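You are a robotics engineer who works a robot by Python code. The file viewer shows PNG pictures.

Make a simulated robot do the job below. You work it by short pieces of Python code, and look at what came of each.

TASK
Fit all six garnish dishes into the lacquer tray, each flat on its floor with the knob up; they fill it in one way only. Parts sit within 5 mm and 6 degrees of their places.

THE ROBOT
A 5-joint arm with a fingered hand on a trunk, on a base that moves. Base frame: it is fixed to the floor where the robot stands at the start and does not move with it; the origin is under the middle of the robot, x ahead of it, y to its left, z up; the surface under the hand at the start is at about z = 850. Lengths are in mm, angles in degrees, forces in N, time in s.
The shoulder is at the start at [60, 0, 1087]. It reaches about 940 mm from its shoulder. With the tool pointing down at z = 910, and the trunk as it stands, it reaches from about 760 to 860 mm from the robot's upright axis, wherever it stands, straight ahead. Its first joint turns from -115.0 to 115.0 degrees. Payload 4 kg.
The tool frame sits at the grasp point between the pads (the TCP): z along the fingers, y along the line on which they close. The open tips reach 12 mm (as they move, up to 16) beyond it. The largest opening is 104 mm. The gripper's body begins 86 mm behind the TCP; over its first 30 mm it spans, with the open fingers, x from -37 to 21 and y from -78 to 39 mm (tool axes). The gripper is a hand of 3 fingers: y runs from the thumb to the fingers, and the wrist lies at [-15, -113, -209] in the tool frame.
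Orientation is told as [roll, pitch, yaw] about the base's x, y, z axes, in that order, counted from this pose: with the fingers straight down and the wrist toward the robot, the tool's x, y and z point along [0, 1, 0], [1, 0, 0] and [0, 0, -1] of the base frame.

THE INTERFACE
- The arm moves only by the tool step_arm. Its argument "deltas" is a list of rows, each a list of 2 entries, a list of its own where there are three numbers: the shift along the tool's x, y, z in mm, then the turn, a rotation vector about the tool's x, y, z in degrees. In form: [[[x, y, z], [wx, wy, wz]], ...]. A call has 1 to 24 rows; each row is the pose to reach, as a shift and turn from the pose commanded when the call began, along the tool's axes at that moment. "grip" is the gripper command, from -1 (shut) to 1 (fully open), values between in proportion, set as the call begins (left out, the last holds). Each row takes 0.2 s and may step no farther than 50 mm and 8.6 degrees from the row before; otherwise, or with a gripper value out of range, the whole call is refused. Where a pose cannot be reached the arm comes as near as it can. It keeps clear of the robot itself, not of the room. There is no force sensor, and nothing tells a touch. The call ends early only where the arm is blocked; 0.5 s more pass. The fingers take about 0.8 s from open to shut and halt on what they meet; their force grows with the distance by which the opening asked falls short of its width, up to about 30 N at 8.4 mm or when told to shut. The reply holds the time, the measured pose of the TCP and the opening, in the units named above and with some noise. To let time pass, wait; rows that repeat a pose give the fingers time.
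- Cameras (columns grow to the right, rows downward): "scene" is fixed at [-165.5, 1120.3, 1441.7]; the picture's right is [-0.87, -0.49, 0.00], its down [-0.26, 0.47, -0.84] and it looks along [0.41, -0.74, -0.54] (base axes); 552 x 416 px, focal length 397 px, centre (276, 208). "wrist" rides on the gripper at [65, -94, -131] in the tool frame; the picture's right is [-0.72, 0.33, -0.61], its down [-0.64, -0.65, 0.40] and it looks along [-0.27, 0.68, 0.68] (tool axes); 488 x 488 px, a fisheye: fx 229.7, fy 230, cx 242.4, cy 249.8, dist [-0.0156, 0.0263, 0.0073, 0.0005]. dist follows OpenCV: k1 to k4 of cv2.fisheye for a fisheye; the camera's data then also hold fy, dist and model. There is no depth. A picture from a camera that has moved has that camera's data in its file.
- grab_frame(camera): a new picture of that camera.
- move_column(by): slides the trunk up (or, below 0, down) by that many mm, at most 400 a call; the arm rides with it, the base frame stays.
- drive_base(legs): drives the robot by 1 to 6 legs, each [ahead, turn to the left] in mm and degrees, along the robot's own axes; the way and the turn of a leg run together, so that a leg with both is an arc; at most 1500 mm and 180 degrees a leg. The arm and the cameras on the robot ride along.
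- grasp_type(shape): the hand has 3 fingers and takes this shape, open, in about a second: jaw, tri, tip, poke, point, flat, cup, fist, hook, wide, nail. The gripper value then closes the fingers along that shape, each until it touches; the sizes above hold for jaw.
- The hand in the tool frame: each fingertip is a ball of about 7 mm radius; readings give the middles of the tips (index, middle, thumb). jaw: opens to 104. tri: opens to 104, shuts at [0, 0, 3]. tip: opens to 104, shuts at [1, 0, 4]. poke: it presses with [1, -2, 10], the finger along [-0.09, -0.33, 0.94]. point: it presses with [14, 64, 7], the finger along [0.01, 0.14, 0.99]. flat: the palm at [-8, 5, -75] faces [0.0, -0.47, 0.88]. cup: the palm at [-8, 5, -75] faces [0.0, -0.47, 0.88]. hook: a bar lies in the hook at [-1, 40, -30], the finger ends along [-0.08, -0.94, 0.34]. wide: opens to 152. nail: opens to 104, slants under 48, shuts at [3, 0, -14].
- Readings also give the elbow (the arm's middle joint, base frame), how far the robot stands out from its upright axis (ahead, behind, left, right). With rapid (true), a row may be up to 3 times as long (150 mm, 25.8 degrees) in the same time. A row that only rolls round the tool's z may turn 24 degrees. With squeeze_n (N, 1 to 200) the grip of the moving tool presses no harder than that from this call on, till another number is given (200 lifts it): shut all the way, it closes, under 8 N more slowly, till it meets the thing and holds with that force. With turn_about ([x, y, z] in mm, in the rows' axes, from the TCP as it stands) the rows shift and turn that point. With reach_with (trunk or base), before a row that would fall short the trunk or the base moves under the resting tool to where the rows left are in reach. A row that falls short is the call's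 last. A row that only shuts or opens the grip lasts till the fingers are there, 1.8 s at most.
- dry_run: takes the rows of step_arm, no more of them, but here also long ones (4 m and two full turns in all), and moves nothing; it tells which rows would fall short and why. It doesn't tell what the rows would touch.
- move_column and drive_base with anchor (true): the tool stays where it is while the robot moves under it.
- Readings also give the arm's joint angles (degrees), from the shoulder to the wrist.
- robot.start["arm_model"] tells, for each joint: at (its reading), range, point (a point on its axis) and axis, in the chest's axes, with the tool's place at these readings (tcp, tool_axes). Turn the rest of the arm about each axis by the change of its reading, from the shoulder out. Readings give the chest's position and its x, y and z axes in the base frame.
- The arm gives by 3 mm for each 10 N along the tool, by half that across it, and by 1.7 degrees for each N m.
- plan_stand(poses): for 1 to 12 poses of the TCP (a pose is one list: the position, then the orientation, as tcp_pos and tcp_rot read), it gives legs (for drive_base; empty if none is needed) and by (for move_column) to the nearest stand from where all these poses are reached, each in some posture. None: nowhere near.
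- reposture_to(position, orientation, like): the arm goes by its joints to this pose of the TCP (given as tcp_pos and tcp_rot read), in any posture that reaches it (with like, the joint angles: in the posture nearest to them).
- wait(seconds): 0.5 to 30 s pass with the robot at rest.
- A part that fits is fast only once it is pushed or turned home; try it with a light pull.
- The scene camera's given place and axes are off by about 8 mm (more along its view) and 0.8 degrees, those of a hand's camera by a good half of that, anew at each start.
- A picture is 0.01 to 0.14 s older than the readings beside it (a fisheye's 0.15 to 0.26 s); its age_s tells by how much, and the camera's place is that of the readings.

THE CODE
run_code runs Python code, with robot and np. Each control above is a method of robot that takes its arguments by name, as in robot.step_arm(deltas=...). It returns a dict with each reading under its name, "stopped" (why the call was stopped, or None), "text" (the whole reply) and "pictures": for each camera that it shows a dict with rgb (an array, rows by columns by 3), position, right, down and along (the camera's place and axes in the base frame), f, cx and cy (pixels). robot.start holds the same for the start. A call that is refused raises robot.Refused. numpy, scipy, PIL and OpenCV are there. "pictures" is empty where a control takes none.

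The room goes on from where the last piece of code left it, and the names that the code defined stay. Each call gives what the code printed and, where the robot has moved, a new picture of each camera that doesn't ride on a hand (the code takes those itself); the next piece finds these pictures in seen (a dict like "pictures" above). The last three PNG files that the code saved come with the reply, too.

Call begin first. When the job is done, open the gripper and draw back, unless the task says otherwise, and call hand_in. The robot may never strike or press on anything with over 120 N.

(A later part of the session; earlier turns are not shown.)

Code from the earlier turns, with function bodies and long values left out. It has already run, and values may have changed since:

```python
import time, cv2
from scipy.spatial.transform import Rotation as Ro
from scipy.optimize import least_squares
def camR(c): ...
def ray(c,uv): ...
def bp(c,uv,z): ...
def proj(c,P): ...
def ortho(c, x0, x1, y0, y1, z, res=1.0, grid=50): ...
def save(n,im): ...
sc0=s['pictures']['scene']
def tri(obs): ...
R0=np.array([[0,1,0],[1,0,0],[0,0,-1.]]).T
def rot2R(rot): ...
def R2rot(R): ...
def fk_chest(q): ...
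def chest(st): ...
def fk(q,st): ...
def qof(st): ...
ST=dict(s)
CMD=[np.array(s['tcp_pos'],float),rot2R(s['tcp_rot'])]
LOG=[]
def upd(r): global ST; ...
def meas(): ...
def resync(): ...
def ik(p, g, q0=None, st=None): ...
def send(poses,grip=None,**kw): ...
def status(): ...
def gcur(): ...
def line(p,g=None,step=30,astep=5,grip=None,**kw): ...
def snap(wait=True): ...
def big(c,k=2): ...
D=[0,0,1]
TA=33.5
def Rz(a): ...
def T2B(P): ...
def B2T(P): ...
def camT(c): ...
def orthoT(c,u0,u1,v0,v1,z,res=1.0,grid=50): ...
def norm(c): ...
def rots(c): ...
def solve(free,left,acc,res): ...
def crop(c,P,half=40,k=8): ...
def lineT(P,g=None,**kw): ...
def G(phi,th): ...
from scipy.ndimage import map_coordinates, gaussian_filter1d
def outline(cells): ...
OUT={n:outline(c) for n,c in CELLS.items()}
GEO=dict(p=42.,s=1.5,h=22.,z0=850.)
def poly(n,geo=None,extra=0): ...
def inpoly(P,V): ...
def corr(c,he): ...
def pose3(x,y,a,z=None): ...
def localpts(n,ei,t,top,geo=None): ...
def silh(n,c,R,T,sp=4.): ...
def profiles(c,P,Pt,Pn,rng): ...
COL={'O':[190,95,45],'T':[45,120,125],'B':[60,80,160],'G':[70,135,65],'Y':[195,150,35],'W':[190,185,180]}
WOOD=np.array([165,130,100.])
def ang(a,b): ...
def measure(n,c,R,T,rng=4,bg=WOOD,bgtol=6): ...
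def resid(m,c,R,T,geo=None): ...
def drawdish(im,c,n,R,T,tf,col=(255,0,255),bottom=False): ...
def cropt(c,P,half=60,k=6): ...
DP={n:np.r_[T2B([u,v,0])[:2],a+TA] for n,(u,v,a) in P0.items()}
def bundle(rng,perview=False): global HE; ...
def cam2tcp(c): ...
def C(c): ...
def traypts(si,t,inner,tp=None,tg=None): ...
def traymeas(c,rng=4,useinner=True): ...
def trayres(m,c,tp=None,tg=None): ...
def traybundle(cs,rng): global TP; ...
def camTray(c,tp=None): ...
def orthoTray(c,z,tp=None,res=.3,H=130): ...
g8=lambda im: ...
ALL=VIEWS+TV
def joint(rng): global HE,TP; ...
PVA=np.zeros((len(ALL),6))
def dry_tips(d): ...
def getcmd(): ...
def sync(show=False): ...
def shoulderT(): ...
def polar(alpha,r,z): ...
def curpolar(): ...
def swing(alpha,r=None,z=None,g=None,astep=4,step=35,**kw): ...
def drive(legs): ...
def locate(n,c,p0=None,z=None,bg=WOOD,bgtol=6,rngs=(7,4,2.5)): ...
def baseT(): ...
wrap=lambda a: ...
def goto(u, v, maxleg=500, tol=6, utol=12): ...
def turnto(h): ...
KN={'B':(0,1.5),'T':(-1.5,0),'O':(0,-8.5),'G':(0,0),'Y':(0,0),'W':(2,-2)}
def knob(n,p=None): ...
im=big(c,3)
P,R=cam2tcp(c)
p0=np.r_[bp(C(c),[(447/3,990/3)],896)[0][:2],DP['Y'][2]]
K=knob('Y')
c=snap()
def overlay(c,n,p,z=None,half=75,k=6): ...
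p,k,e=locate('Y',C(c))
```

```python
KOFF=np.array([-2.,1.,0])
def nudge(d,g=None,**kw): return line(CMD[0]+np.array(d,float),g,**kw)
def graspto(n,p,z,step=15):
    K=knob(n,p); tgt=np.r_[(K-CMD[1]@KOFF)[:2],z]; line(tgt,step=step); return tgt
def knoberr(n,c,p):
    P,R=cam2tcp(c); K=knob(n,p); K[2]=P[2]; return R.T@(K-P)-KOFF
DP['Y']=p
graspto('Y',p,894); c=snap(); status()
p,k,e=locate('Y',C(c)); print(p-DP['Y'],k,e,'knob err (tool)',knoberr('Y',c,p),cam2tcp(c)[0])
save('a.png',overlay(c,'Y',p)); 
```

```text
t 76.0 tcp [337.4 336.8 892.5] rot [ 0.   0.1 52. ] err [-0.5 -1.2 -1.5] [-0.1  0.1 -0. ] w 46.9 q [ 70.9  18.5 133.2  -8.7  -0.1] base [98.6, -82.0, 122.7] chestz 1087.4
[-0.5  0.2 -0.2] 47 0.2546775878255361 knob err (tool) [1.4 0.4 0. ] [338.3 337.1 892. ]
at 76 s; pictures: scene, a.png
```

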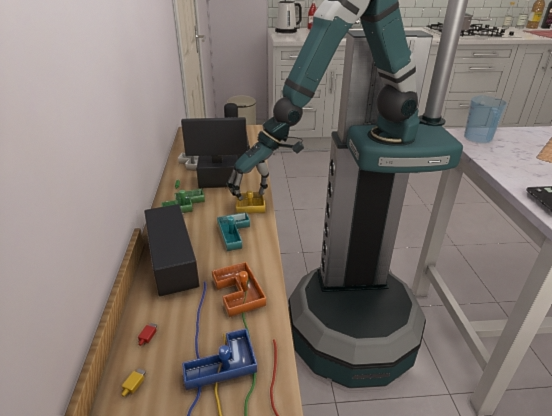

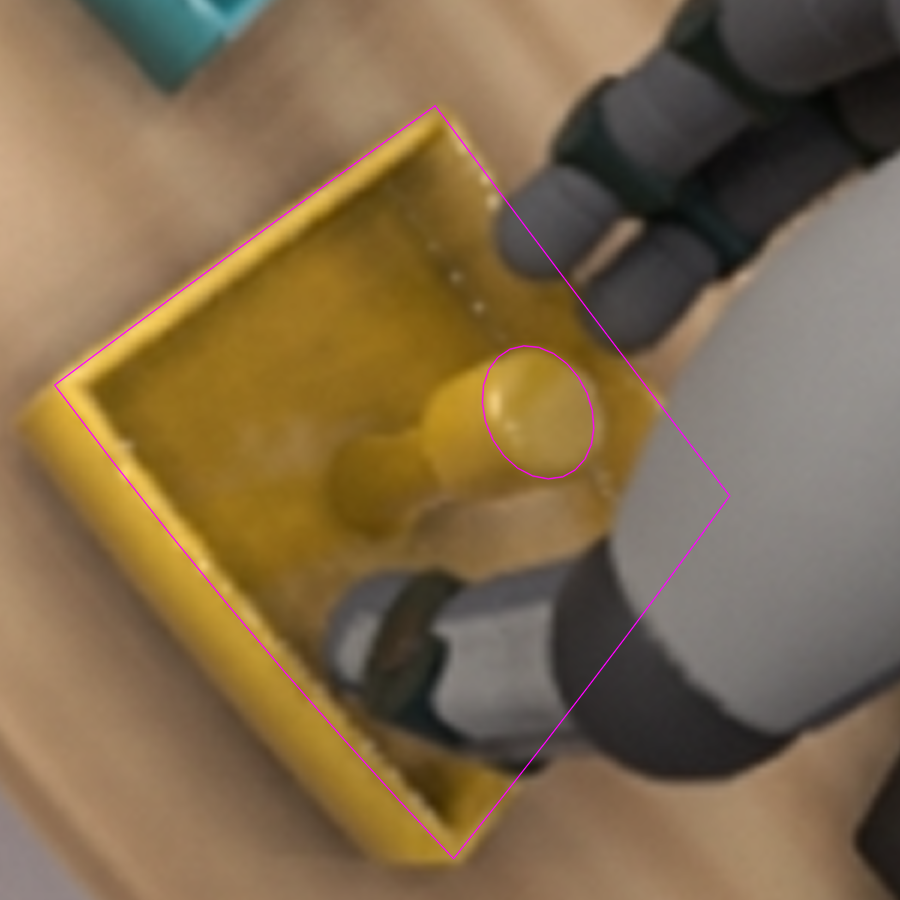

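```python
def hold(grip,n=1,**kw): return send([(CMD[0].copy(),CMD[1].copy())]*n,grip,**kw)
DP['Y']=p
nudge(CMD[1]@[1.2,0.3,0]+[0,0,2])
hold(-0.5,1,squeeze_n=7); hold(-1,1,squeeze_n=7); print(ST['grip_width'],ST['fingertips']); hold(-1,2,squeeze_n=14); c_g=snap(); status(); print(ST['fingertips'])
ZG=cam2tcp(c_g)[0][2]; print(ZG)
pg,k,e=locate('Y',C(c_g)); print(pg-DP['Y'],k,e)
nudge([0,0,30],step=8); c_l=snap(); status(); print(ST['fingertips'])
u_=proj(C(c_g),cam2tcp(c_g)[0]+[0,0,-25])[0]
def crophand(c,half=80,k=5):
    M=np.array([[k,0,-(u_[0]-half)*k],[0,k,-(u_[1]-half)*k]],float); return cv2.warpAffine(c['rgb'],M,(2*half*k,2*half*k),flags=cv2.INTER_CUBIC)
save('a.png',np.hstack([crophand(c_g),crophand(c_l)]))
```

```text
9.5 [[5.4, 10.6, 4.2], [-11.3, 12.3, 3.8], [-0.3, -13.8, 3.3]]
t 80.7 tcp [337.6 339.4 894.5] rot [ 0.   0.1 52. ] err [ 0.4  0.4 -1.5] [-0.1  0.1 -0.2] w 9.4 q [ 70.8  18.3 133.1  -8.3   0. ] base [98.6, -82.0, 122.7] chestz 1087.4
[[5.9, 10.4, 4.9], [-11.3, 12.3, 3.8], [1.1, -13.1, 3.0]]
894.3951574743422
[ 1.6 -0.1 -3.2] 51 0.1554579188136397
t 82.5 tcp [336.8 339.1 923.8] rot [ 0.1  0.1 52. ] err [-0.4  0.1 -2.2] [-0.   0.1 -0.2] w 9.0 q [ 70.7  13.5 132.6  -3.1   0.1] base [98.6, -82.0, 122.7] chestz 1087.4
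[[6.2, 9.2, 3.2], [-11.3, 11.9, 5.6], [1.2, -12.5, 3.1]]
at 82 s; pictures: scene, a.png
```

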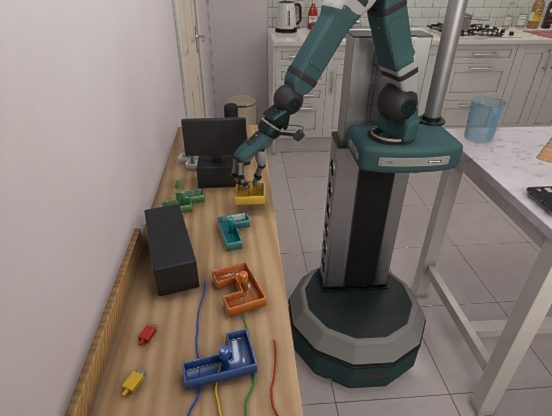

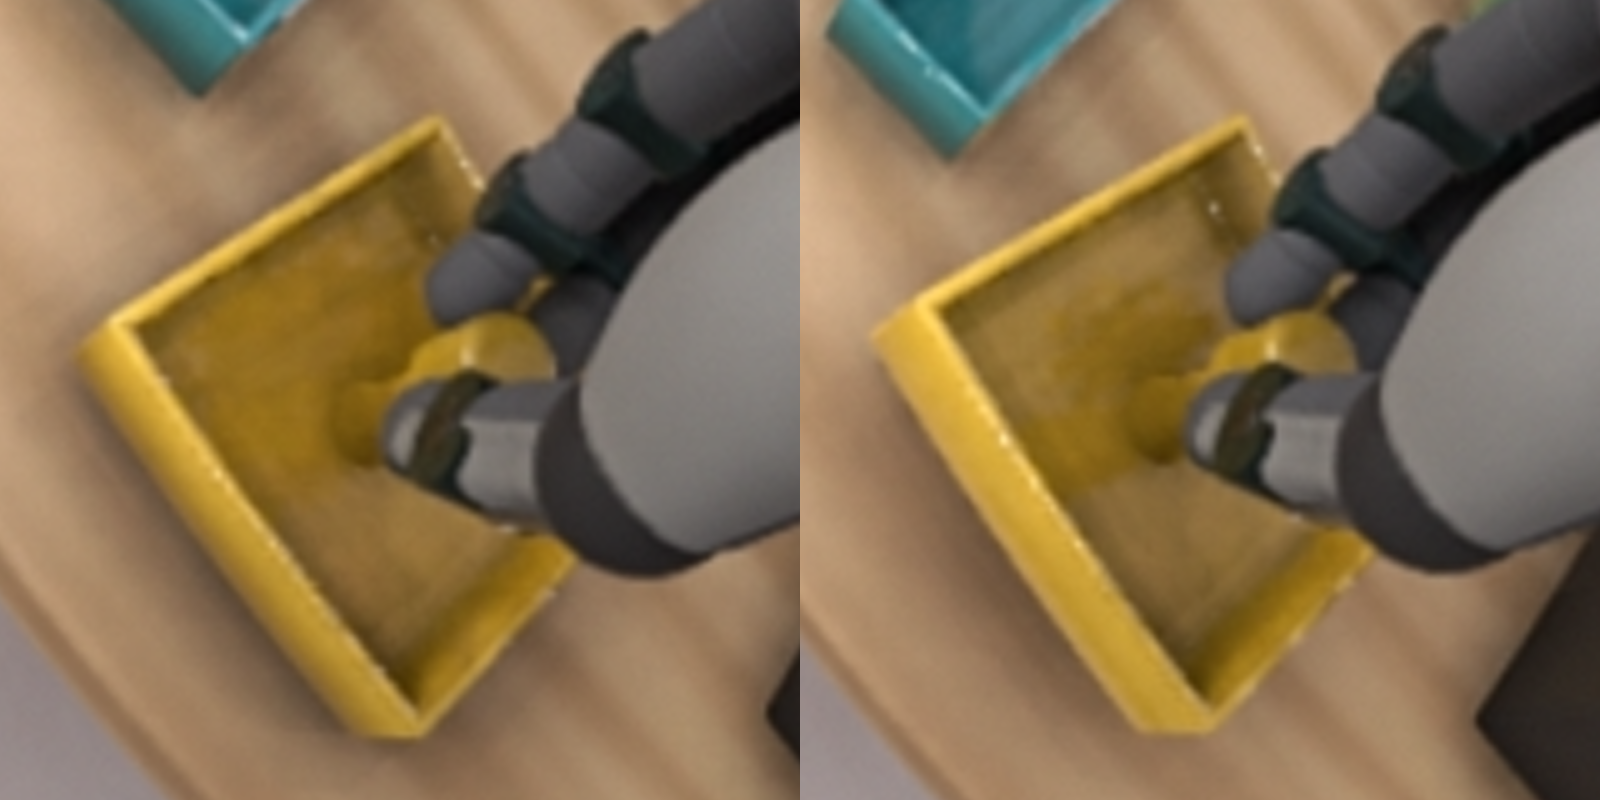

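```python
GEO['t']=2.6; HK=35.0
def lp2(n,ei,t,kind,geo=None):
    # kind 0 bottom outer, 1 top outer, 2 top inner
    geo=geo or GEO; P=localpts(n,ei,t,(kind>0)*1.,geo); P[:,:2]-=OUT[n][1][ei]*((kind==2)*geo['t'])[:,None]; return P
def handmask(c):
    m=np.zeros((488,488),np.uint8); P,R=cam2tcp(c); cc=C(c); F=np.array(c['st']['fingertips'])
    uv=proj(cc,P+F@R.T)
    for a,b,r in ((uv[0],(300,208),12),(uv[1],(300,240),12),(uv[2],(250,332),16)): cv2.line(m,tuple(np.int32(a)),b,1,2*r)
    cv2.fillPoly(m,[np.int32([(236,335),(244,305),(270,262),(296,245),(290,205),(310,190),(375,205),(445,240),(488,225),(488,488),(410,488),(392,388),(345,350),(334,310),(275,353),(250,358)])],1)
    return m>0
def measure2(n,c,R,T,rng=3,mask=None,free=False):
    V=poly(n); nrm=OUT[n][1]; cl=R.T@(c['position']-T)
    ei,tt,kind=silh(n,c,R,T,3.); E=[ei];TT=[tt];KK=[kind]
    for i in range(len(V)):
        L=np.linalg.norm(V[(i+1)%len(V)]-V[i]); ts=np.arange(6,L-5.9,3.)/L
        E.append(np.full(len(ts),i)); TT.append(ts); KK.append(np.full(len(ts),2))
    ei,tt,kind=map(np.concatenate,(E,TT,KK)); P=lp2(n,ei,tt,kind)
    nr=np.c_[nrm[ei],np.zeros(len(ei))]; tg=np.c_[-nr[:,1],nr[:,0],nr[:,2]]; sg=np.where(kind==2,-1,1)[:,None]
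    uv,nn,ts,pr=profiles(c,P@R.T+T,(P+tg)@R.T+T,(P+nr*sg)@R.T+T,rng)
    i=np.array(COL[n],float); mid=len(ts)//2; o=pr[:,mid+int(rng*4)+4:].mean(1); o=o/np.linalg.norm(o,axis=1)[:,None].clip(1e-6)
    w=i-(o@i)[:,None]*o; sep=ang(o,i); w/=np.linalg.norm(w,axis=1)[:,None].clip(1e-6)
    dark=pr[:,mid+int(rng*4)+4:].mean((1,2))<0.55*pr[:,mid-8].mean(1)
    w[dark|(kind==2)]=i/np.linalg.norm(i)
    g=-gaussian_filter1d((pr*w[:,None]).sum(-1),2.5,axis=1,order=1)*4; g2=g.copy(); g2[:,np.abs(ts)>rng]=-1e9; k=g2.argmax(1); ar=np.arange(len(k))
    a,b,d=g[ar,k-1],g[ar,k],g[ar,k+1]; off=ts[k]+.25*np.clip(.5*(a-d)/(a-2*b+d-1e-9),-1,1)
    ci=pr[ar,k-6]; near=((cl[:2]-V[ei])*nrm[ei]).sum(1)>0
    ok=(b>4)&(ang(ci,i)<11)&(np.abs(off)<rng-.2)&(np.hypot(uv[:,0]-244,uv[:,1]-248)<255)&(uv.min(1)>6)&(uv.max(1)<481)&((kind==2)|(sep>7)|dark)&((kind<2)|near)
    kuv=proj(c,np.array([[*KN[n],z] for z in (20,28,35,42)])@R.T+T); kr=230*11/np.linalg.norm(cl-[0,0,35])
    ok&=np.linalg.norm(uv[:,None]-kuv[None],axis=2).min(1)>kr
    if mask is not None: ok&=~mask[np.clip(uv[:,1].round().astype(int),0,487),np.clip(uv[:,0].round().astype(int),0,487)]
    return dict(n=n,ei=ei[ok],t=tt[ok],kind=kind[ok],uv=(uv+nn*off[:,None])[ok],nn=nn[ok])
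def resid2(m,c,R,T,geo=None): return ((proj(c,lp2(m['n'],m['ei'],m['t'],m['kind'],geo)@R.T+T)-m['uv'])*m['nn']).sum(1)
# check the edge offsets on the resting dishes
for n,vs in (('B',(5,6,11)),('T',(2,7,9)),('O',(5,6,7,10,11)),('G',(1,2,9)),('W',(0,1,12))):
    rr={0:[],1:[],2:[]}
    for v in vs:
        cc=corr(C(ALL[v]),PVA[v]); R,T=pose3(*DP[n]); m=measure2(n,cc,R,T,2.5); r=-resid2(m,cc,R,T)*np.linalg.norm(cc['position']-T)/230
        for k in rr: rr[k]+=list(r[m['kind']==k])
    print(n,{k:(len(v),round(float(np.median(v)),2) if len(v) else None) for k,v in rr.items()})
def inhand(n,c,x0,prior=None,ps=(.8,.8,1.0),rngs=(6,4,2.5,2)):
    # x: knob-head centre in the tool frame (3), tilt about the dish's X and Y (2), yaw (1)
    cc=C(c); P,Rt=cam2tcp(c); mask=handmask(c); x=np.array(x0,float); prior=x[:3].copy() if prior is None else np.array(prior,float)
    for rng in rngs:
        m=measure2(n,cc,*held(n,x,P,Rt),rng,mask)
        def f(x):
            r=resid2(m,cc,*held(n,x,P,Rt)); r=np.sign(r)*np.sqrt(2*.09*(np.sqrt(1+r*r/.09)-1))
            return np.r_[r,(x[:3]-prior)/ps*.8,x[3:5]/5*.8]
        o=least_squares(f,x); x=o.x
    sd=np.sqrt(np.diag(np.linalg.inv(o.jac.T@o.jac)))*.8
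    print('inhand',n,np.round(x,2).tolist(),'sd',np.round(sd,1).tolist(),'n',np.bincount(m['kind'],minlength=3),'med',round(float(np.median(np.abs(o.fun[:-5]))),2))
    return x,m
def held(n,x,P,Rt):
    R=Rt@R0.T@Ro.from_rotvec([x[3],x[4],0],degrees=True).as_matrix()@Rz(x[5])
    return R,P+Rt@x[:3]-R@np.r_[KN[n],HK]
def x_from(n,c,p,z=None):
    P,Rt=cam2tcp(c); R,T=pose3(*p,z); return np.r_[Rt.T@(T+R@np.r_[KN[n],HK]-P),0,0,p[2]-R2rot(Rt)[2]]
def showheld(n,c,x,m=None,half=80,k=5):
    cc=C(c); R,T=held(n,x,*cam2tcp(c)); im,tf=cropt(cc,T+[0,0,12],half,k); drawdish(im,cc,n,R,T,tf,bottom=True)
    if m is not None:
        for q in tf(m['uv']): cv2.circle(im,(int(q[0]),int(q[1])),1,(0,0,255),-1)
    return im
x0=x_from('Y',c_g,pg); print(x0)
xg,mg=inhand('Y',c_g,x0); xl,ml=inhand('Y',c_l,xg,x0[:3])
save('a.png',np.hstack([showheld('Y',c_g,xg,mg),showheld('Y',c_l,xl,ml)]))
```

```text
B {0: (51, 0.56), 1: (64, -0.24), 2: (131, -1.33)}
T {0: (127, -0.33), 1: (166, 0.13), 2: (83, -1.63)}
O {0: (290, -0.31), 1: (320, -0.16), 2: (258, -0.15)}
G {0: (102, 0.14), 1: (126, 0.27), 2: (70, -0.97)}
W {0: (83, 0.05), 1: (125, 0.26), 2: (106, -1.2)}
[ -2.1   0.4   3.8   0.    0.  -19.6]
inhand Y [-1.47, 0.46, 3.69, -1.39, 0.33, -20.22] sd [0.4, 0.3, 0.5, 1.1, 0.6, 0.4] n [23 36 22] med 0.18
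inhand Y [-1.59, 1.05, 3.27, 1.31, 1.11, -21.75] sd [0.4, 0.3, 0.6, 1.0, 0.7, 0.4] n [23 35 21] med 0.2
at 82 s; pictures: a.png
```

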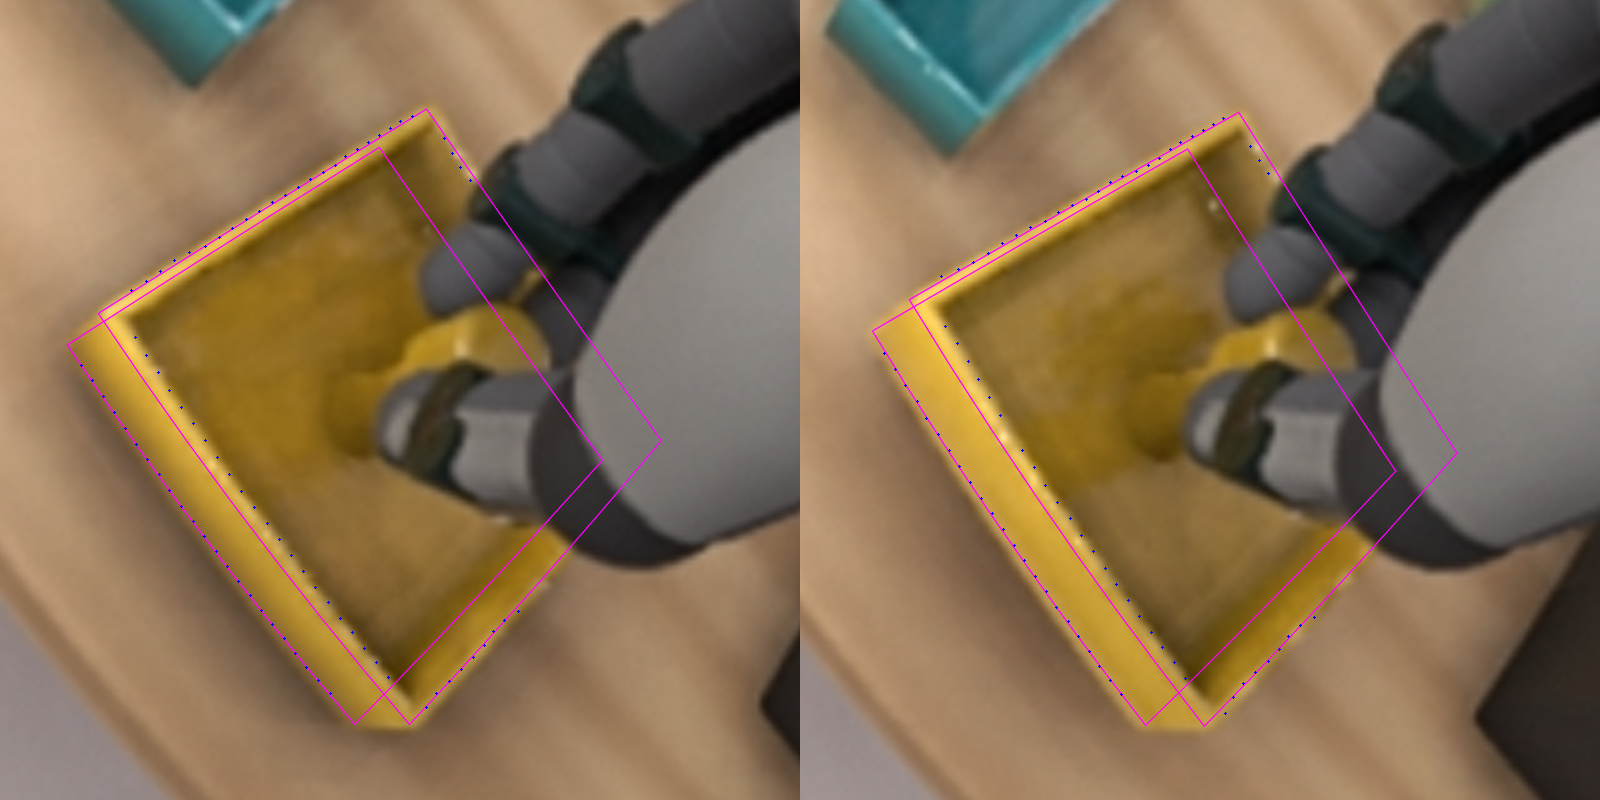

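```python
nudge([0,0,60],step=15); c=snap(); x1,m=inhand('Y',c,xl,x0[:3]); print(ST['fingertips'],ST['grip_width'])
swing(20,430,1160,step=25); c=snap(); x2,m=inhand('Y',c,x1,x0[:3]); print(ST['fingertips'],ST['grip_width'])
upd(robot.wait(seconds=5)); c=snap(); x3,m=inhand('Y',c,x2,x0[:3]); print(ST['fingertips'],ST['grip_width'])
save('a.png',showheld('Y',c,x3,m))
```

```text
inhand Y [-2.08, 0.97, 3.14, 0.64, 1.3, -24.61] sd [0.4, 0.3, 0.6, 1.0, 0.7, 0.4] n [23 35 21] med 0.18
[[6.2, 9.2, 3.2], [-12.6, 12.4, 4.2], [1.2, -12.5, 3.1]] 9.2
inhand Y [-2.16, -0.24, 2.58, -2.03, -1.05, -21.08] sd [0.4, 0.4, 0.7, 1.2, 0.8, 0.5] n [23 29 19] med 0.22
[[5.9, 9.7, 3.8], [-12.1, 11.7, 4.0], [-0.3, -12.2, 2.5]] 7.0
inhand Y [-2.18, 0.58, 3.87, -0.99, -1.26, -26.0] sd [0.5, 0.4, 0.8, 1.2, 0.8, 0.5] n [23 22 22] med 0.18
[[6.0, 9.0, 2.9], [-11.7, 11.3, 3.4], [1.5, -11.5, 3.7]] 10.5
at 92 s; pictures: scene, a.png
```

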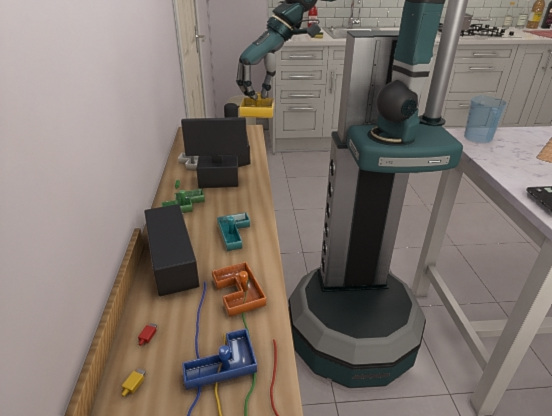

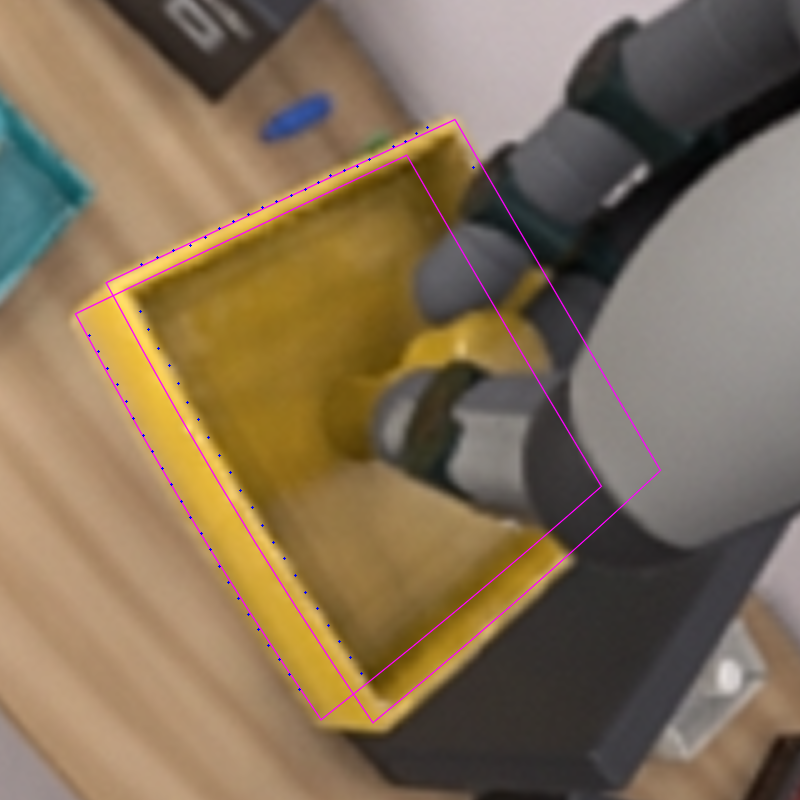

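```python
import io,contextlib
def series(n,x,N=8,prior=None):
    out=[]
    for i in range(N):
        c=snap()
        with contextlib.redirect_stdout(io.StringIO()): x,m=inhand(n,c,x,prior)
        print(ST['clock'],np.round(x,1).tolist(),ST['grip_width'],ST['fingertips']); out.append(c)
    return x,out
x3,cs_=series('Y',x3,8,x0[:3])
save('a.png',np.vstack([np.hstack([crophand(c,70,3) for c in cs_[:4]]),np.hstack([crophand(c,70,3) for c in cs_[4:]])]))
```

```text
92.7 [-2.2, 0.5, 3.7, -0.9, -1.6, -25.9] 10.3 [[6.3, 9.8, 3.8], [-12.1, 10.6, 3.4], [1.5, -11.5, 3.7]]
93.2 [-2.1, 0.3, 2.6, -1.7, -0.5, -25.9] 10.3 [[6.3, 9.8, 3.8], [-12.1, 10.6, 3.4], [1.5, -11.5, 3.7]]
93.7 [-2.1, 0.4, 3.0, -1.6, -0.8, -25.9] 10.3 [[6.3, 9.8, 3.8], [-12.1, 10.6, 3.4], [1.5, -11.5, 3.7]]
94.2 [-2.1, 0.5, 3.2, -1.7, -0.8, -26.0] 10.3 [[6.3, 9.8, 3.8], [-12.1, 10.6, 3.4], [0.1, -11.6, 2.9]]
94.7 [-2.2, 0.2, 2.1, -1.8, -0.3, -24.5] 10.3 [[6.3, 9.8, 3.8], [-12.1, 10.6, 3.4], [0.1, -11.6, 2.9]]
95.2 [-2.3, 0.5, 2.9, -1.7, -0.6, -24.6] 10.3 [[6.3, 9.8, 3.8], [-12.1, 10.6, 3.4], [0.1, -11.6, 2.9]]
95.8 [-2.3, 0.4, 2.5, -1.7, -0.5, -24.5] 10.3 [[6.3, 9.8, 3.8], [-12.1, 10.6, 3.4], [0.1, -11.6, 2.9]]
96.3 [-2.2, 0.2, 2.1, -1.8, -0.3, -24.5] 10.3 [[6.3, 9.8, 3.8], [-12.1, 10.6, 3.4], [0.1, -11.6, 2.9]]
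at 96 s; pictures: scene, a.png
```

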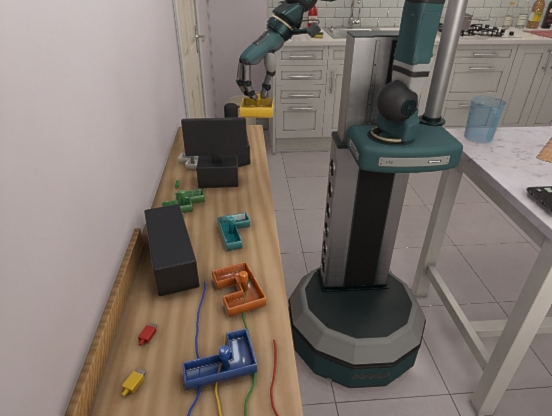

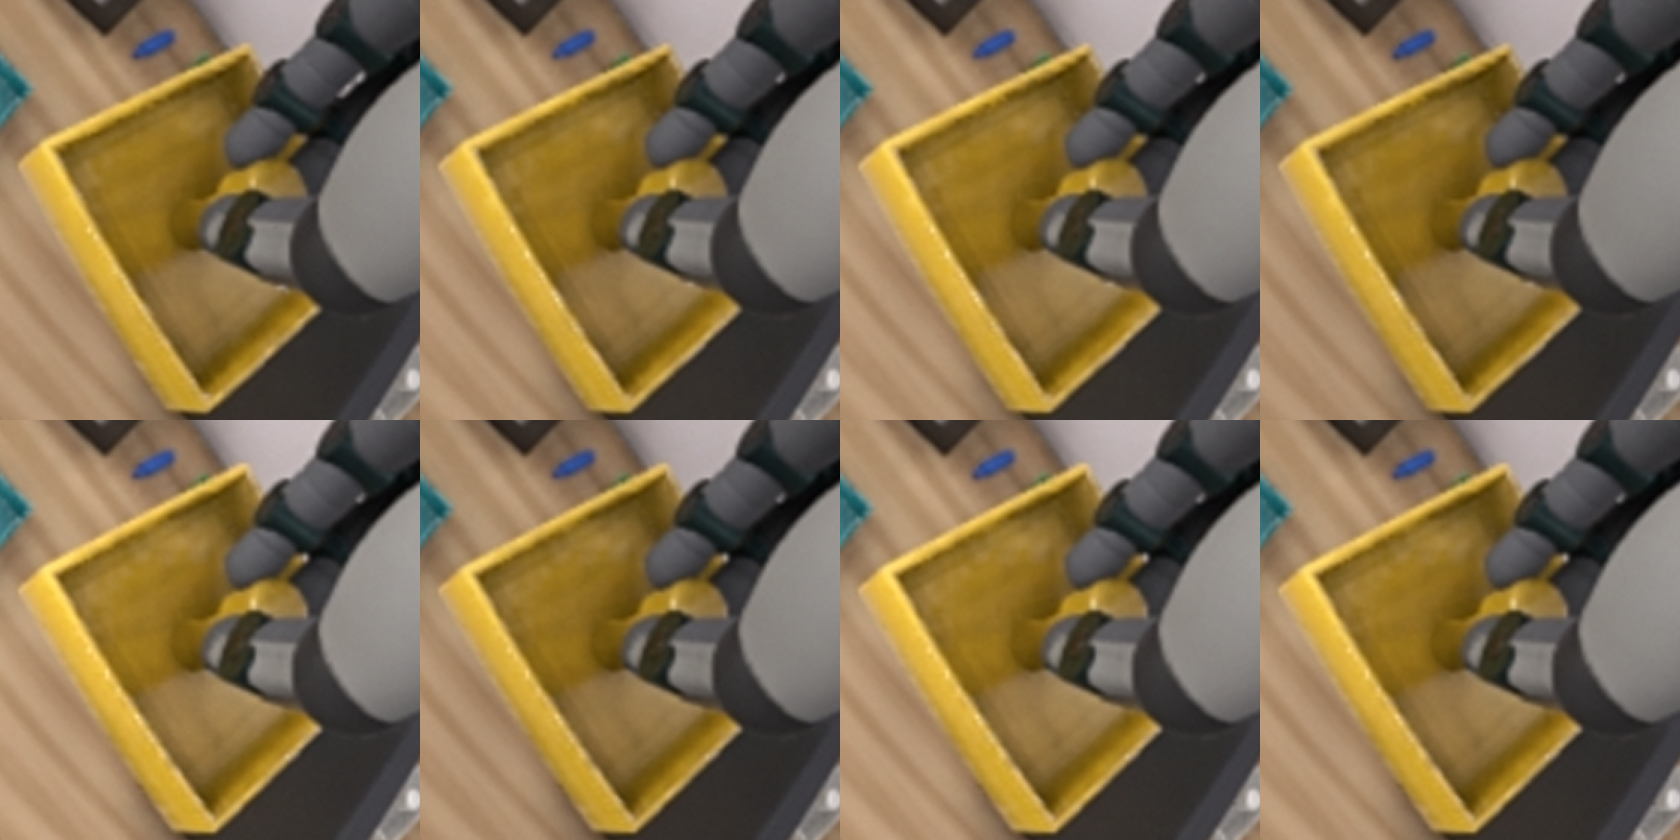

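```python
lineT([510,90,1000],D,step=25); lineT([510,90,906],D,step=20)
def series(n,x,N=8,prior=None,dt=1.0):
    for i in range(N):
        upd(robot.wait(seconds=dt)); c=snap(False)
        with contextlib.redirect_stdout(io.StringIO()): x,m=inhand(n,c,x,prior)
        print(ST['clock'],np.round(x,1).tolist(),ST['grip_width'],ST['fingertips'])
    return x,c
x3,c=series('Y',x3,6,x0[:3])
print('full'); hold(-1,1,squeeze_n=200)
x3,c=series('Y',x3,12,x0[:3])
save('a.png',showheld('Y',c,x3))
```

```text
100.4 [-2.8, 0.8, 3.3, -1.0, -0.1, -21.1] 9.3 [[5.8, 10.0, 3.5], [-11.6, 12.5, 3.6], [-0.8, -12.2, 2.6]]
101.4 [-2.8, 0.9, 3.3, -1.2, -0.2, -21.2] 9.3 [[5.8, 10.0, 3.5], [-11.6, 12.5, 3.6], [-0.8, -12.2, 2.6]]
102.4 [-2.8, 0.9, 3.4, -1.1, -0.2, -21.1] 9.3 [[5.8, 10.0, 3.5], [-11.6, 12.5, 3.6], [-0.8, -12.2, 2.6]]
103.4 [-2.9, 0.9, 3.6, -0.9, -0.1, -21.3] 9.4 [[5.8, 10.0, 3.5], [-11.6, 12.5, 3.6], [-0.8, -12.2, 2.6]]
104.4 [-2.9, 1.0, 3.7, -0.9, -0.2, -21.2] 9.4 [[5.8, 10.0, 3.5], [-11.6, 12.5, 3.6], [-0.8, -12.2, 2.6]]
105.4 [-2.7, 1.0, 3.7, -1.1, -0.2, -22.5] 9.4 [[5.8, 10.0, 3.5], [-11.6, 12.5, 3.6], [-0.8, -12.2, 2.6]]
full
107.1 [-3.5, 1.5, 3.0, -0.0, 2.2, -9.0] 8.2 [[6.0, 6.0, 1.7], [-5.2, 13.7, 4.6], [-0.7, -11.3, 1.4]]
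108.1 [-2.8, 0.6, 2.8, -2.5, 18.5, -14.7] 1.0 [[6.1, 6.6, 2.8], [-11.1, 3.6, 2.8], [0.6, -4.5, 2.8]]
109.1 [-2.6, 0.2, 4.0, -4.2, 24.2, -19.2] 0.0 [[7.5, 4.9, 4.7], [-9.2, 1.5, 3.6], [0.3, 2.6, 0.7]]
110.1 [-2.4, 0.7, 4.1, -4.7, 24.5, -19.1] 0.0 [[7.5, 5.7, 4.4], [-9.2, 1.5, 3.6], [0.3, 2.6, 0.7]]
111.1 [-2.4, 0.6, 4.0, -4.5, 24.4, -19.1] 0.0 [[7.5, 5.7, 4.4], [-9.2, 1.5, 3.6], [0.3, 2.6, 0.7]]
112.1 [-2.4, 0.6, 4.1, -4.8, 24.3, -19.1] 0.0 [[7.5, 5.7, 4.4], [-9.2, 1.5, 3.6], [0.3, 2.6, 0.7]]
113.1 [-2.3, 0.7, 4.1, -4.8, 24.5, -19.1] 0.0 [[7.5, 5.7, 4.4], [-9.2, 1.5, 3.6], [0.3, 2.6, 0.7]]
114.1 [-2.4, 0.4, 4.1, -4.7, 24.1, -19.0] 0.0 [[7.5, 5.7, 4.4], [-9.2, 1.5, 3.6], [0.3, 2.6, 0.7]]
115.1 [-2.5, 0.5, 3.9, -4.2, 24.5, -19.3] 0.0 [[7.5, 5.7, 4.4], [-9.2, 1.5, 3.6], [0.3, 2.6, 0.7]]
116.1 [-2.4, 0.6, 4.0, -4.4, 24.4, -19.2] 0.0 [[7.5, 5.7, 4.4], [-9.2, 1.5, 3.6], [0.3, 2.6, 0.7]]
117.1 [-2.4, 0.5, 4.0, -4.5, 24.4, -19.2] 0.0 [[7.5, 5.7, 4.4], [-9.2, 1.5, 3.6], [0.3, 2.6, 0.7]]
118.1 [-2.3, 0.7, 4.1, -4.8, 24.5, -19.1] 0.0 [[7.5, 5.7, 4.4], [-9.2, 1.5, 3.6], [0.3, 2.6, 0.7]]
at 118 s; pictures: scene, a.png
```

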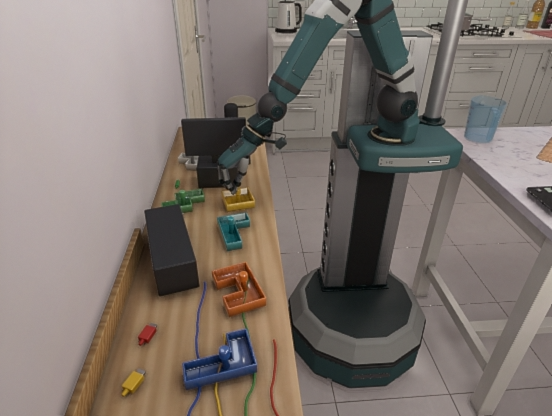

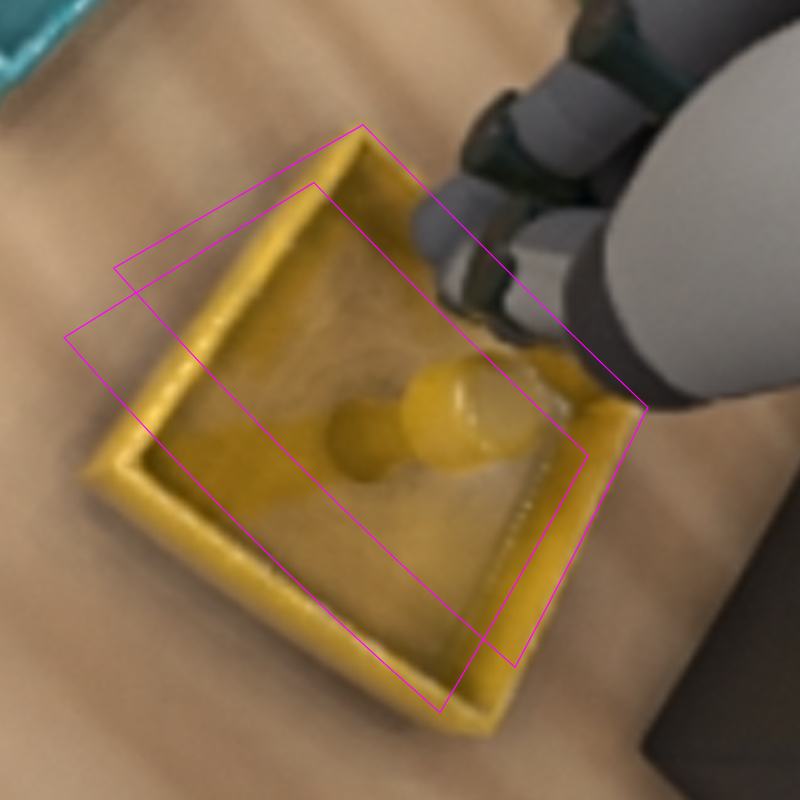

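```python
def find(n,c,guess=None,z=None,span=25,aspan=45,bg=WOOD):
    # coarse search on a colour mask, then the edge fit
    guess=np.array(DP[n] if guess is None else guess,float); cc=C(c); z0=GEO['z0'] if z is None else z
    H=100+span; d=camTray(cc,[guess[0],guess[1],0]); im=ortho(d,-H,H,-H,H,z0+12,1.,0).astype(float)
    i=np.array(COL[n],float); m=((ang(im,i)<min(10,.55*ang(i,bg)))&(im.sum(-1)>.45*i.sum())).astype(np.float32)
    hm=dict(d); hm['rgb']=np.repeat((handmask(c)*255).astype(np.uint8)[...,None],3,2); hmk=ortho(hm,-H,H,-H,H,z0+12,1.,0)[...,0]>127
    m=m-.5; m[hmk]=0; best=(-1e9,)
    for a in np.arange(-aspan,aspan+.1,2.):
        V=poly(n)@Rz(guess[2]+a)[:2,:2].T; t=np.zeros((201,201),np.float32); cv2.fillPoly(t,[np.int32(np.c_[100-V[:,1],100-V[:,0]].round())],1)
        t=2*t-cv2.dilate(t,np.ones((11,11)))
        r=cv2.matchTemplate(m,t,cv2.TM_CCORR); _,v,_,loc=cv2.minMaxLoc(r)
        if v>best[0]: best=(v,guess[0]+span-loc[1],guess[1]+span-loc[0],guess[2]+a)
    return locate(n,cc,best[1:],z,bg)
def pT(p): return np.r_[B2T(np.r_[p[:2],0])[:2],wrap(p[2]-TA)]
def approach(n,zg=895.5,z=None,span=25,aspan=45,hover=40,bg=WOOD):
    c=snap(); p,k,e=find(n,c,z=z,span=span,aspan=aspan,bg=bg); print('found',n,pT(p),k,round(e,2)); DP[n]=p
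    graspto(n,p,zg+hover,20); c=snap(); p,k,e=locate(n,C(c),z=z,bg=bg); print('hover',pT(p),k,round(e,2),'moved',p-DP[n]); assert np.abs(p-DP[n])[:2].max()<4 and k>25; DP[n]=p
    graspto(n,p,zg+1); c=snap(); p,k,e=locate(n,C(c),z=z,bg=bg); assert np.abs(p-DP[n])[:2].max()<4; DP[n]=p
    er=knoberr(n,c,p); dz=zg-cam2tcp(c)[0][2]; print('down',pT(p),k,round(e,2),'knob err',er,'dz',round(dz,1))
    if np.linalg.norm(np.r_[er,dz])>.8: nudge(CMD[1]@er+[0,0,dz]); c=snap(); p,k,e=locate(n,C(c),z=z,bg=bg); DP[n]=p; print('  knob err',knoberr(n,c,p),cam2tcp(c)[0][2])
    return c
nudge([0,0,30],step=10); hold(-0.1,2,squeeze_n=6)
DP['Y']=np.r_[T2B([505,90,0])[:2],DP['Y'][2]+15]
c=approach('Y'); save('a.png',overlay(c,'Y',DP['Y']))
hold(-0.5,1,squeeze_n=5); hold(-1,1,squeeze_n=5); c=snap(); print(ST['grip_width'],ST['fingertips'])
p,k,e=locate('Y',C(c)); print(p-DP['Y']); DP['Y']=p; x0=x_from('Y',c,p); print(x0)
nudge([0,0,5]); x3,c=series('Y',x0,12,x0[:3])
save('b.png',showheld('Y',c,x3))
```

```text
found Y [504.   73.   12.1] 61 0.3
hover [503.1  75.6  12.1] 63 0.29 moved [-2.1  1.6  0. ]
down [504.4  74.3  12.1] 54 0.26 knob err [-3.2 -0.4 -0. ] dz -2.0
  knob err [ 0.7 -0.1  0. ] 894.5374711987403
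8.1 [[5.6, 10.7, 3.8], [-11.1, 10.9, 4.0], [-0.1, -14.4, 2.9]]
[ 0.2 -0.3 -0.1]
[-1.8  0.7  4.3  0.   0.  -2.9]
129.2 [-1.0, 0.0, 5.5, -1.3, -2.1, -3.4] 8.0 [[5.6, 10.7, 3.8], [-11.1, 10.9, 4.0], [-0.1, -14.4, 2.9]]
130.2 [-1.1, -0.0, 5.5, -1.3, -1.9, -3.4] 8.0 [[5.6, 10.7, 3.8], [-11.1, 10.9, 4.0], [-0.1, -14.4, 2.9]]
131.2 [-1.0, -0.0, 5.4, -1.3, -2.0, -3.4] 8.0 [[5.6, 10.7, 3.8], [-11.1, 10.9, 4.0], [-0.1, -14.4, 2.9]]
132.2 [-1.0, 0.1, 5.5, -1.2, -1.8, -3.4] 7.4 [[5.6, 10.7, 3.8], [-11.1, 10.9, 4.0], [1.5, -14.6, 2.2]]
133.2 [-0.6, -0.1, 4.7, -1.5, -1.8, -4.2] 7.4 [[5.6, 10.7, 3.8], [-11.1, 10.9, 4.0], [1.5, -14.6, 2.2]]
134.2 [-0.6, -0.0, 4.8, -1.5, -1.7, -4.2] 7.4 [[5.6, 10.7, 3.8], [-11.1, 10.9, 4.0], [1.5, -14.6, 2.2]]
135.2 [-0.6, -0.0, 4.8, -1.5, -1.6, -4.2] 7.4 [[5.6, 10.7, 3.8], [-11.1, 10.9, 4.0], [1.5, -14.6, 2.2]]
136.2 [-0.6, -0.1, 4.7, -1.6, -1.8, -4.3] 7.4 [[5.6, 10.7, 3.8], [-11.1, 10.9, 4.0], [1.5, -14.6, 2.2]]
137.2 [-0.6, -0.1, 4.7, -1.5, -1.8, -4.2] 7.4 [[5.6, 10.7, 3.8], [-11.1, 10.9, 4.0], [1.5, -14.6, 2.2]]
138.2 [-0.6, -0.0, 4.8, -1.6, -1.6, -4.2] 7.4 [[5.6, 10.7, 3.8], [-11.1, 10.9, 4.0], [1.5, -14.6, 2.2]]
139.2 [-0.6, -0.0, 4.8, -1.6, -1.5, -4.3] 7.4 [[5.6, 10.7, 3.8], [-11.1, 10.9, 4.0], [1.5, -14.6, 2.2]]
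140.2 [-0.8, -0.0, 5.6, -1.5, -3.3, -1.0] 8.1 [[5.6, 10.7, 3.8], [-11.1, 10.9, 4.0], [0.0, -14.4, 2.7]]
at 140 s; pictures: scene, a.png, b.png
```

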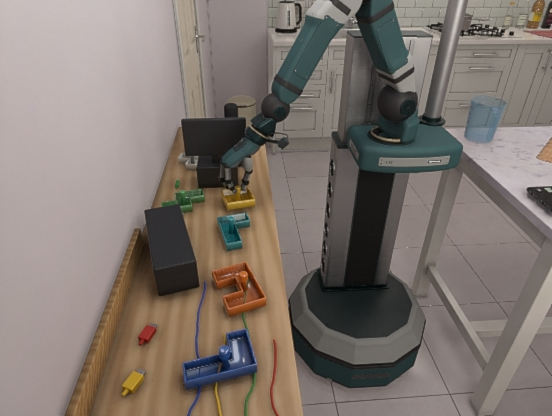

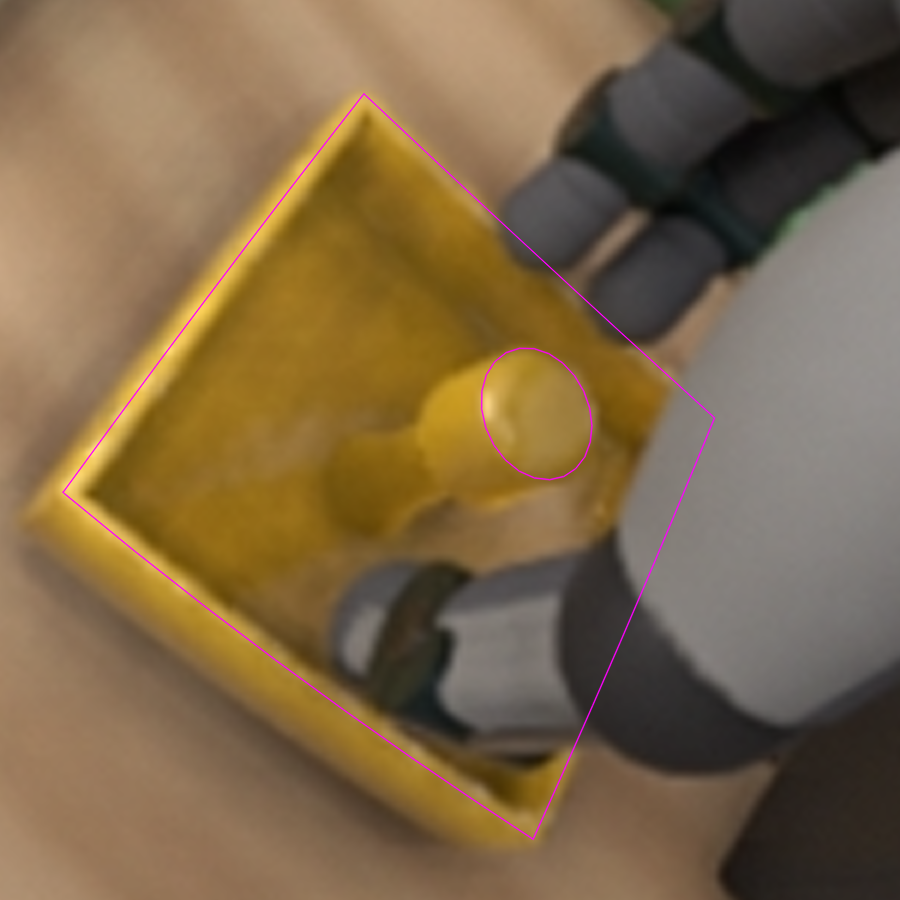

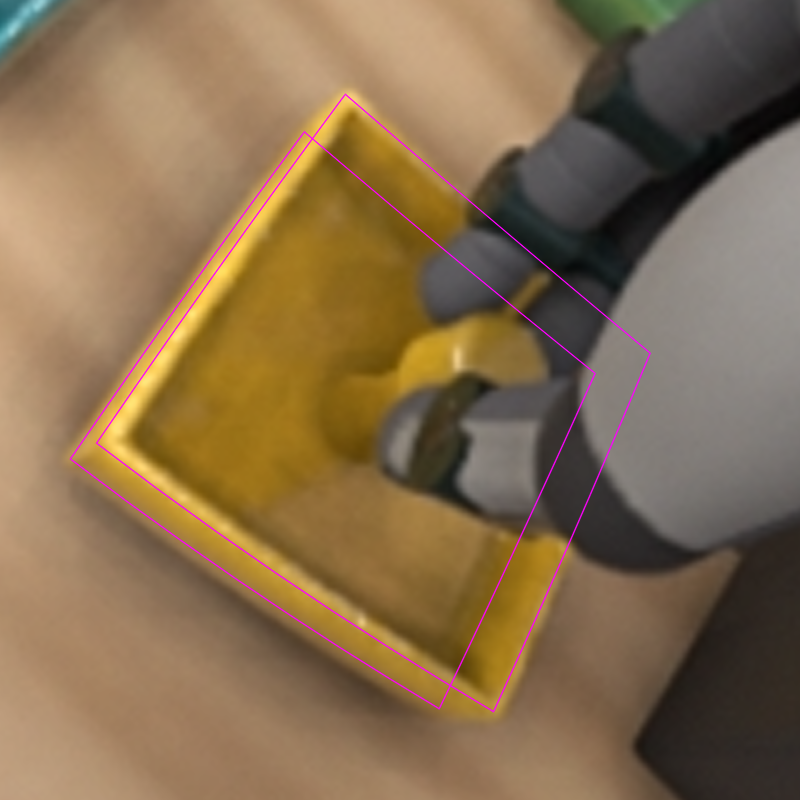

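```python
def gv(w): return w/52-1
def series(n,x,N=8,prior=None,dt=1.0):
    X=[];last=None
    for i in range(N):
        upd(robot.wait(seconds=dt)); c=snap(False)
        with contextlib.redirect_stdout(io.StringIO()): x,m=inhand(n,c,x,prior)
        if last is None or ST['fingertips']!=last[0] or abs(x[5]-last[1])>.4 or i==N-1: print(ST['clock'],np.round(x,1).tolist(),ST['grip_width'],ST['fingertips'])
        last=(ST['fingertips'],x[5])
    return x,c
nudge([0,0,-5]); hold(gv(30),2); 
for wd in (9,):
    c=snap(); p,k,e=locate('Y',C(c)); print(p-DP['Y'],knoberr('Y',c,p)); DP['Y']=p
    hold(gv(17),1,squeeze_n=12); print(ST['grip_width'],ST['fingertips'])
    hold(gv(wd),2,squeeze_n=12); c=snap(); print(ST['grip_width'],ST['fingertips'])
    p,k,e=locate('Y',C(c)); print(p-DP['Y']); DP['Y']=p; x0=x_from('Y',c,p); print(x0)
    nudge([0,0,5]); x3,c=series('Y',x0,16,x0[:3])
save('b.png',showheld('Y',c,x3))
```

```text
[ 1.2  0.9 -0.6] [ 0.6 -0.6  0. ]
16.4 [[6.5, 12.4, 3.3], [-10.9, 13.8, 3.0], [-0.2, -13.4, 2.6]]
13.2 [[5.8, 10.9, 2.6], [-10.7, 12.5, 2.7], [-0.2, -13.4, 2.6]]
[1.2 0.3 0.2]
[-2.2  1.4  4.5  0.   0.  -3.4]
146.8 [-1.4, 1.1, 5.9, -1.5, -1.2, -4.0] 12.4 [[5.8, 10.9, 2.6], [-10.4, 12.8, 3.5], [1.4, -13.9, 1.9]]
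147.8 [-1.3, 0.9, 5.9, -0.8, -0.9, -5.1] 12.4 [[5.8, 10.9, 2.6], [-10.4, 12.8, 3.5], [1.4, -13.9, 1.9]]
148.8 [-1.4, 0.9, 5.9, -0.7, -0.8, -5.1] 12.2 [[5.8, 10.9, 2.6], [-11.6, 12.1, 3.8], [1.4, -13.9, 1.9]]
149.8 [-1.6, -0.0, 5.5, -1.5, -1.9, -4.7] 11.4 [[6.0, 11.9, 3.9], [-11.6, 12.1, 3.8], [0.7, -13.1, 3.3]]
150.8 [-1.5, 0.3, 6.0, -2.1, -0.5, -4.4] 11.4 [[6.4, 9.7, 3.1], [-10.2, 12.6, 3.8], [0.7, -13.1, 3.3]]
157.8 [-1.5, -0.3, 5.2, -2.2, -2.0, -5.6] 11.5 [[5.8, 10.8, 4.3], [-11.4, 11.2, 2.5], [1.2, -13.5, 2.3]]
161.8 [-1.5, -0.2, 5.2, -2.3, -1.8, -5.9] 11.5 [[5.8, 10.8, 4.3], [-11.4, 11.2, 2.5], [1.2, -13.5, 2.3]]
at 162 s; pictures: scene, b.png
```

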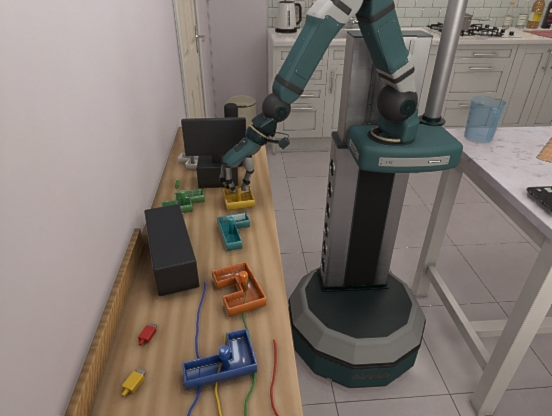

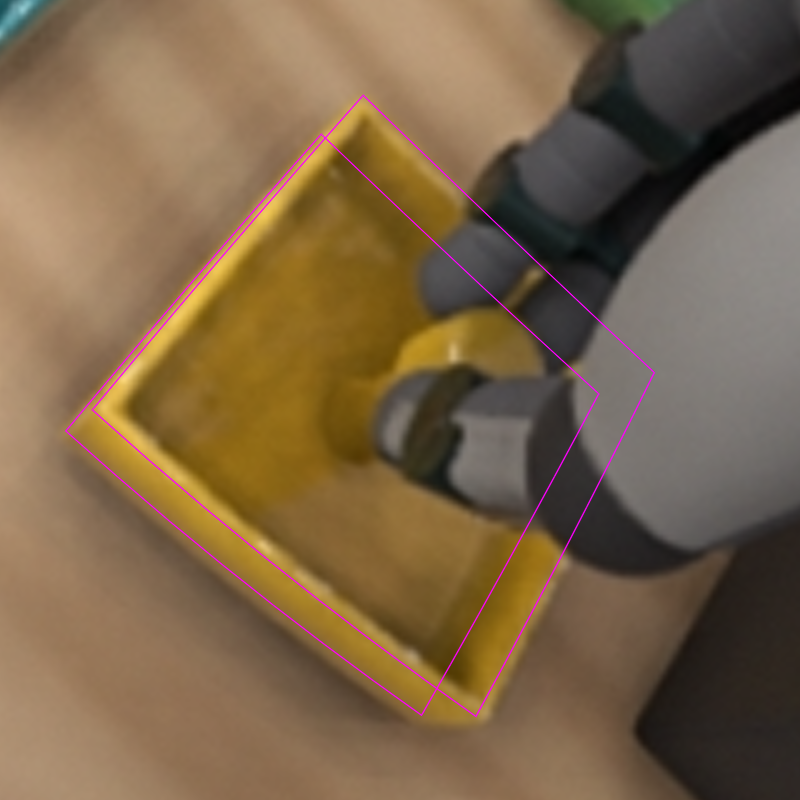

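```python
nudge([0,0,-5]); hold(gv(30),2); 
for wd in (11,):
    c=snap(); p,k,e=locate('Y',C(c)); print(p-DP['Y'],knoberr('Y',c,p)); DP['Y']=p
    hold(gv(wd),3,squeeze_n=18); c=snap(); print(ST['grip_width'],ST['fingertips'])
    p,k,e=locate('Y',C(c)); print(p-DP['Y']); DP['Y']=p; x0=x_from('Y',c,p); print(x0,cam2tcp(c)[0])
    nudge([0,0,6]); x3,c=series('Y',x0,16,x0[:3])
    for d in ([15,0,0],[-15,0,0],[0,15,0],[0,-15,0]):
        nudge(d); x3,c=series('Y',x3,1,x0[:3],.5)
save('b.png',showheld('Y',c,x3))
```

```text
[-1.1 -3.5 -2.6] [ 0.3 -0.2  0. ]
12.5 [[5.9, 10.4, 2.4], [-11.2, 11.9, 3.8], [-0.1, -12.8, 1.8]]
[ 0.3 -0.1 -0.6]
[-2.1  0.9  3.9  0.   0.  -6.5] [378.2 337.4 894.5]
167.9 [-1.6, -0.5, 4.1, -2.2, -1.5, -5.1] 13.4 [[6.2, 10.2, 3.2], [-11.7, 11.0, 4.5], [0.1, -13.5, 3.1]]
168.9 [-1.7, -0.3, 4.4, -2.5, -1.2, -6.1] 11.5 [[6.2, 10.2, 3.2], [-11.5, 11.8, 4.2], [-0.1, -14.1, 2.7]]
169.9 [-1.8, -0.1, 5.2, -2.9, -0.6, -3.7] 11.0 [[6.2, 11.6, 4.6], [-11.5, 11.8, 4.2], [-0.1, -14.1, 2.7]]
170.9 [-1.5, -2.6, 7.6, -0.9, -3.0, -3.6] 10.1 [[6.4, 12.3, 4.0], [-11.5, 11.8, 4.2], [0.4, -15.8, 2.8]]
182.9 [-1.4, -2.5, 7.8, -1.0, -2.9, -3.6] 10.0 [[6.4, 12.3, 4.0], [-11.5, 11.8, 4.2], [0.4, -15.8, 2.8]]
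184.0 [-0.2, -2.3, 8.1, -1.0, -2.4, -1.2] 10.0 [[6.4, 12.3, 4.0], [-11.9, 11.0, 3.5], [0.4, -15.8, 2.8]]
185.1 [-0.6, -2.3, 7.9, -1.1, -3.3, -1.9] 10.0 [[6.4, 12.3, 4.0], [-11.9, 11.0, 3.5], [-0.3, -15.3, 2.8]]
186.1 [-1.4, -2.4, 8.2, -1.4, -1.7, -3.7] 10.0 [[6.4, 12.3, 4.0], [-11.9, 11.0, 3.5], [-0.4, -15.3, 3.0]]
187.1 [-0.0, -2.1, 7.6, -0.7, -3.1, -5.0] 10.0 [[6.4, 12.3, 4.0], [-11.1, 10.4, 3.9], [1.1, -14.2, 3.3]]
at 187 s; pictures: scene, b.png
```

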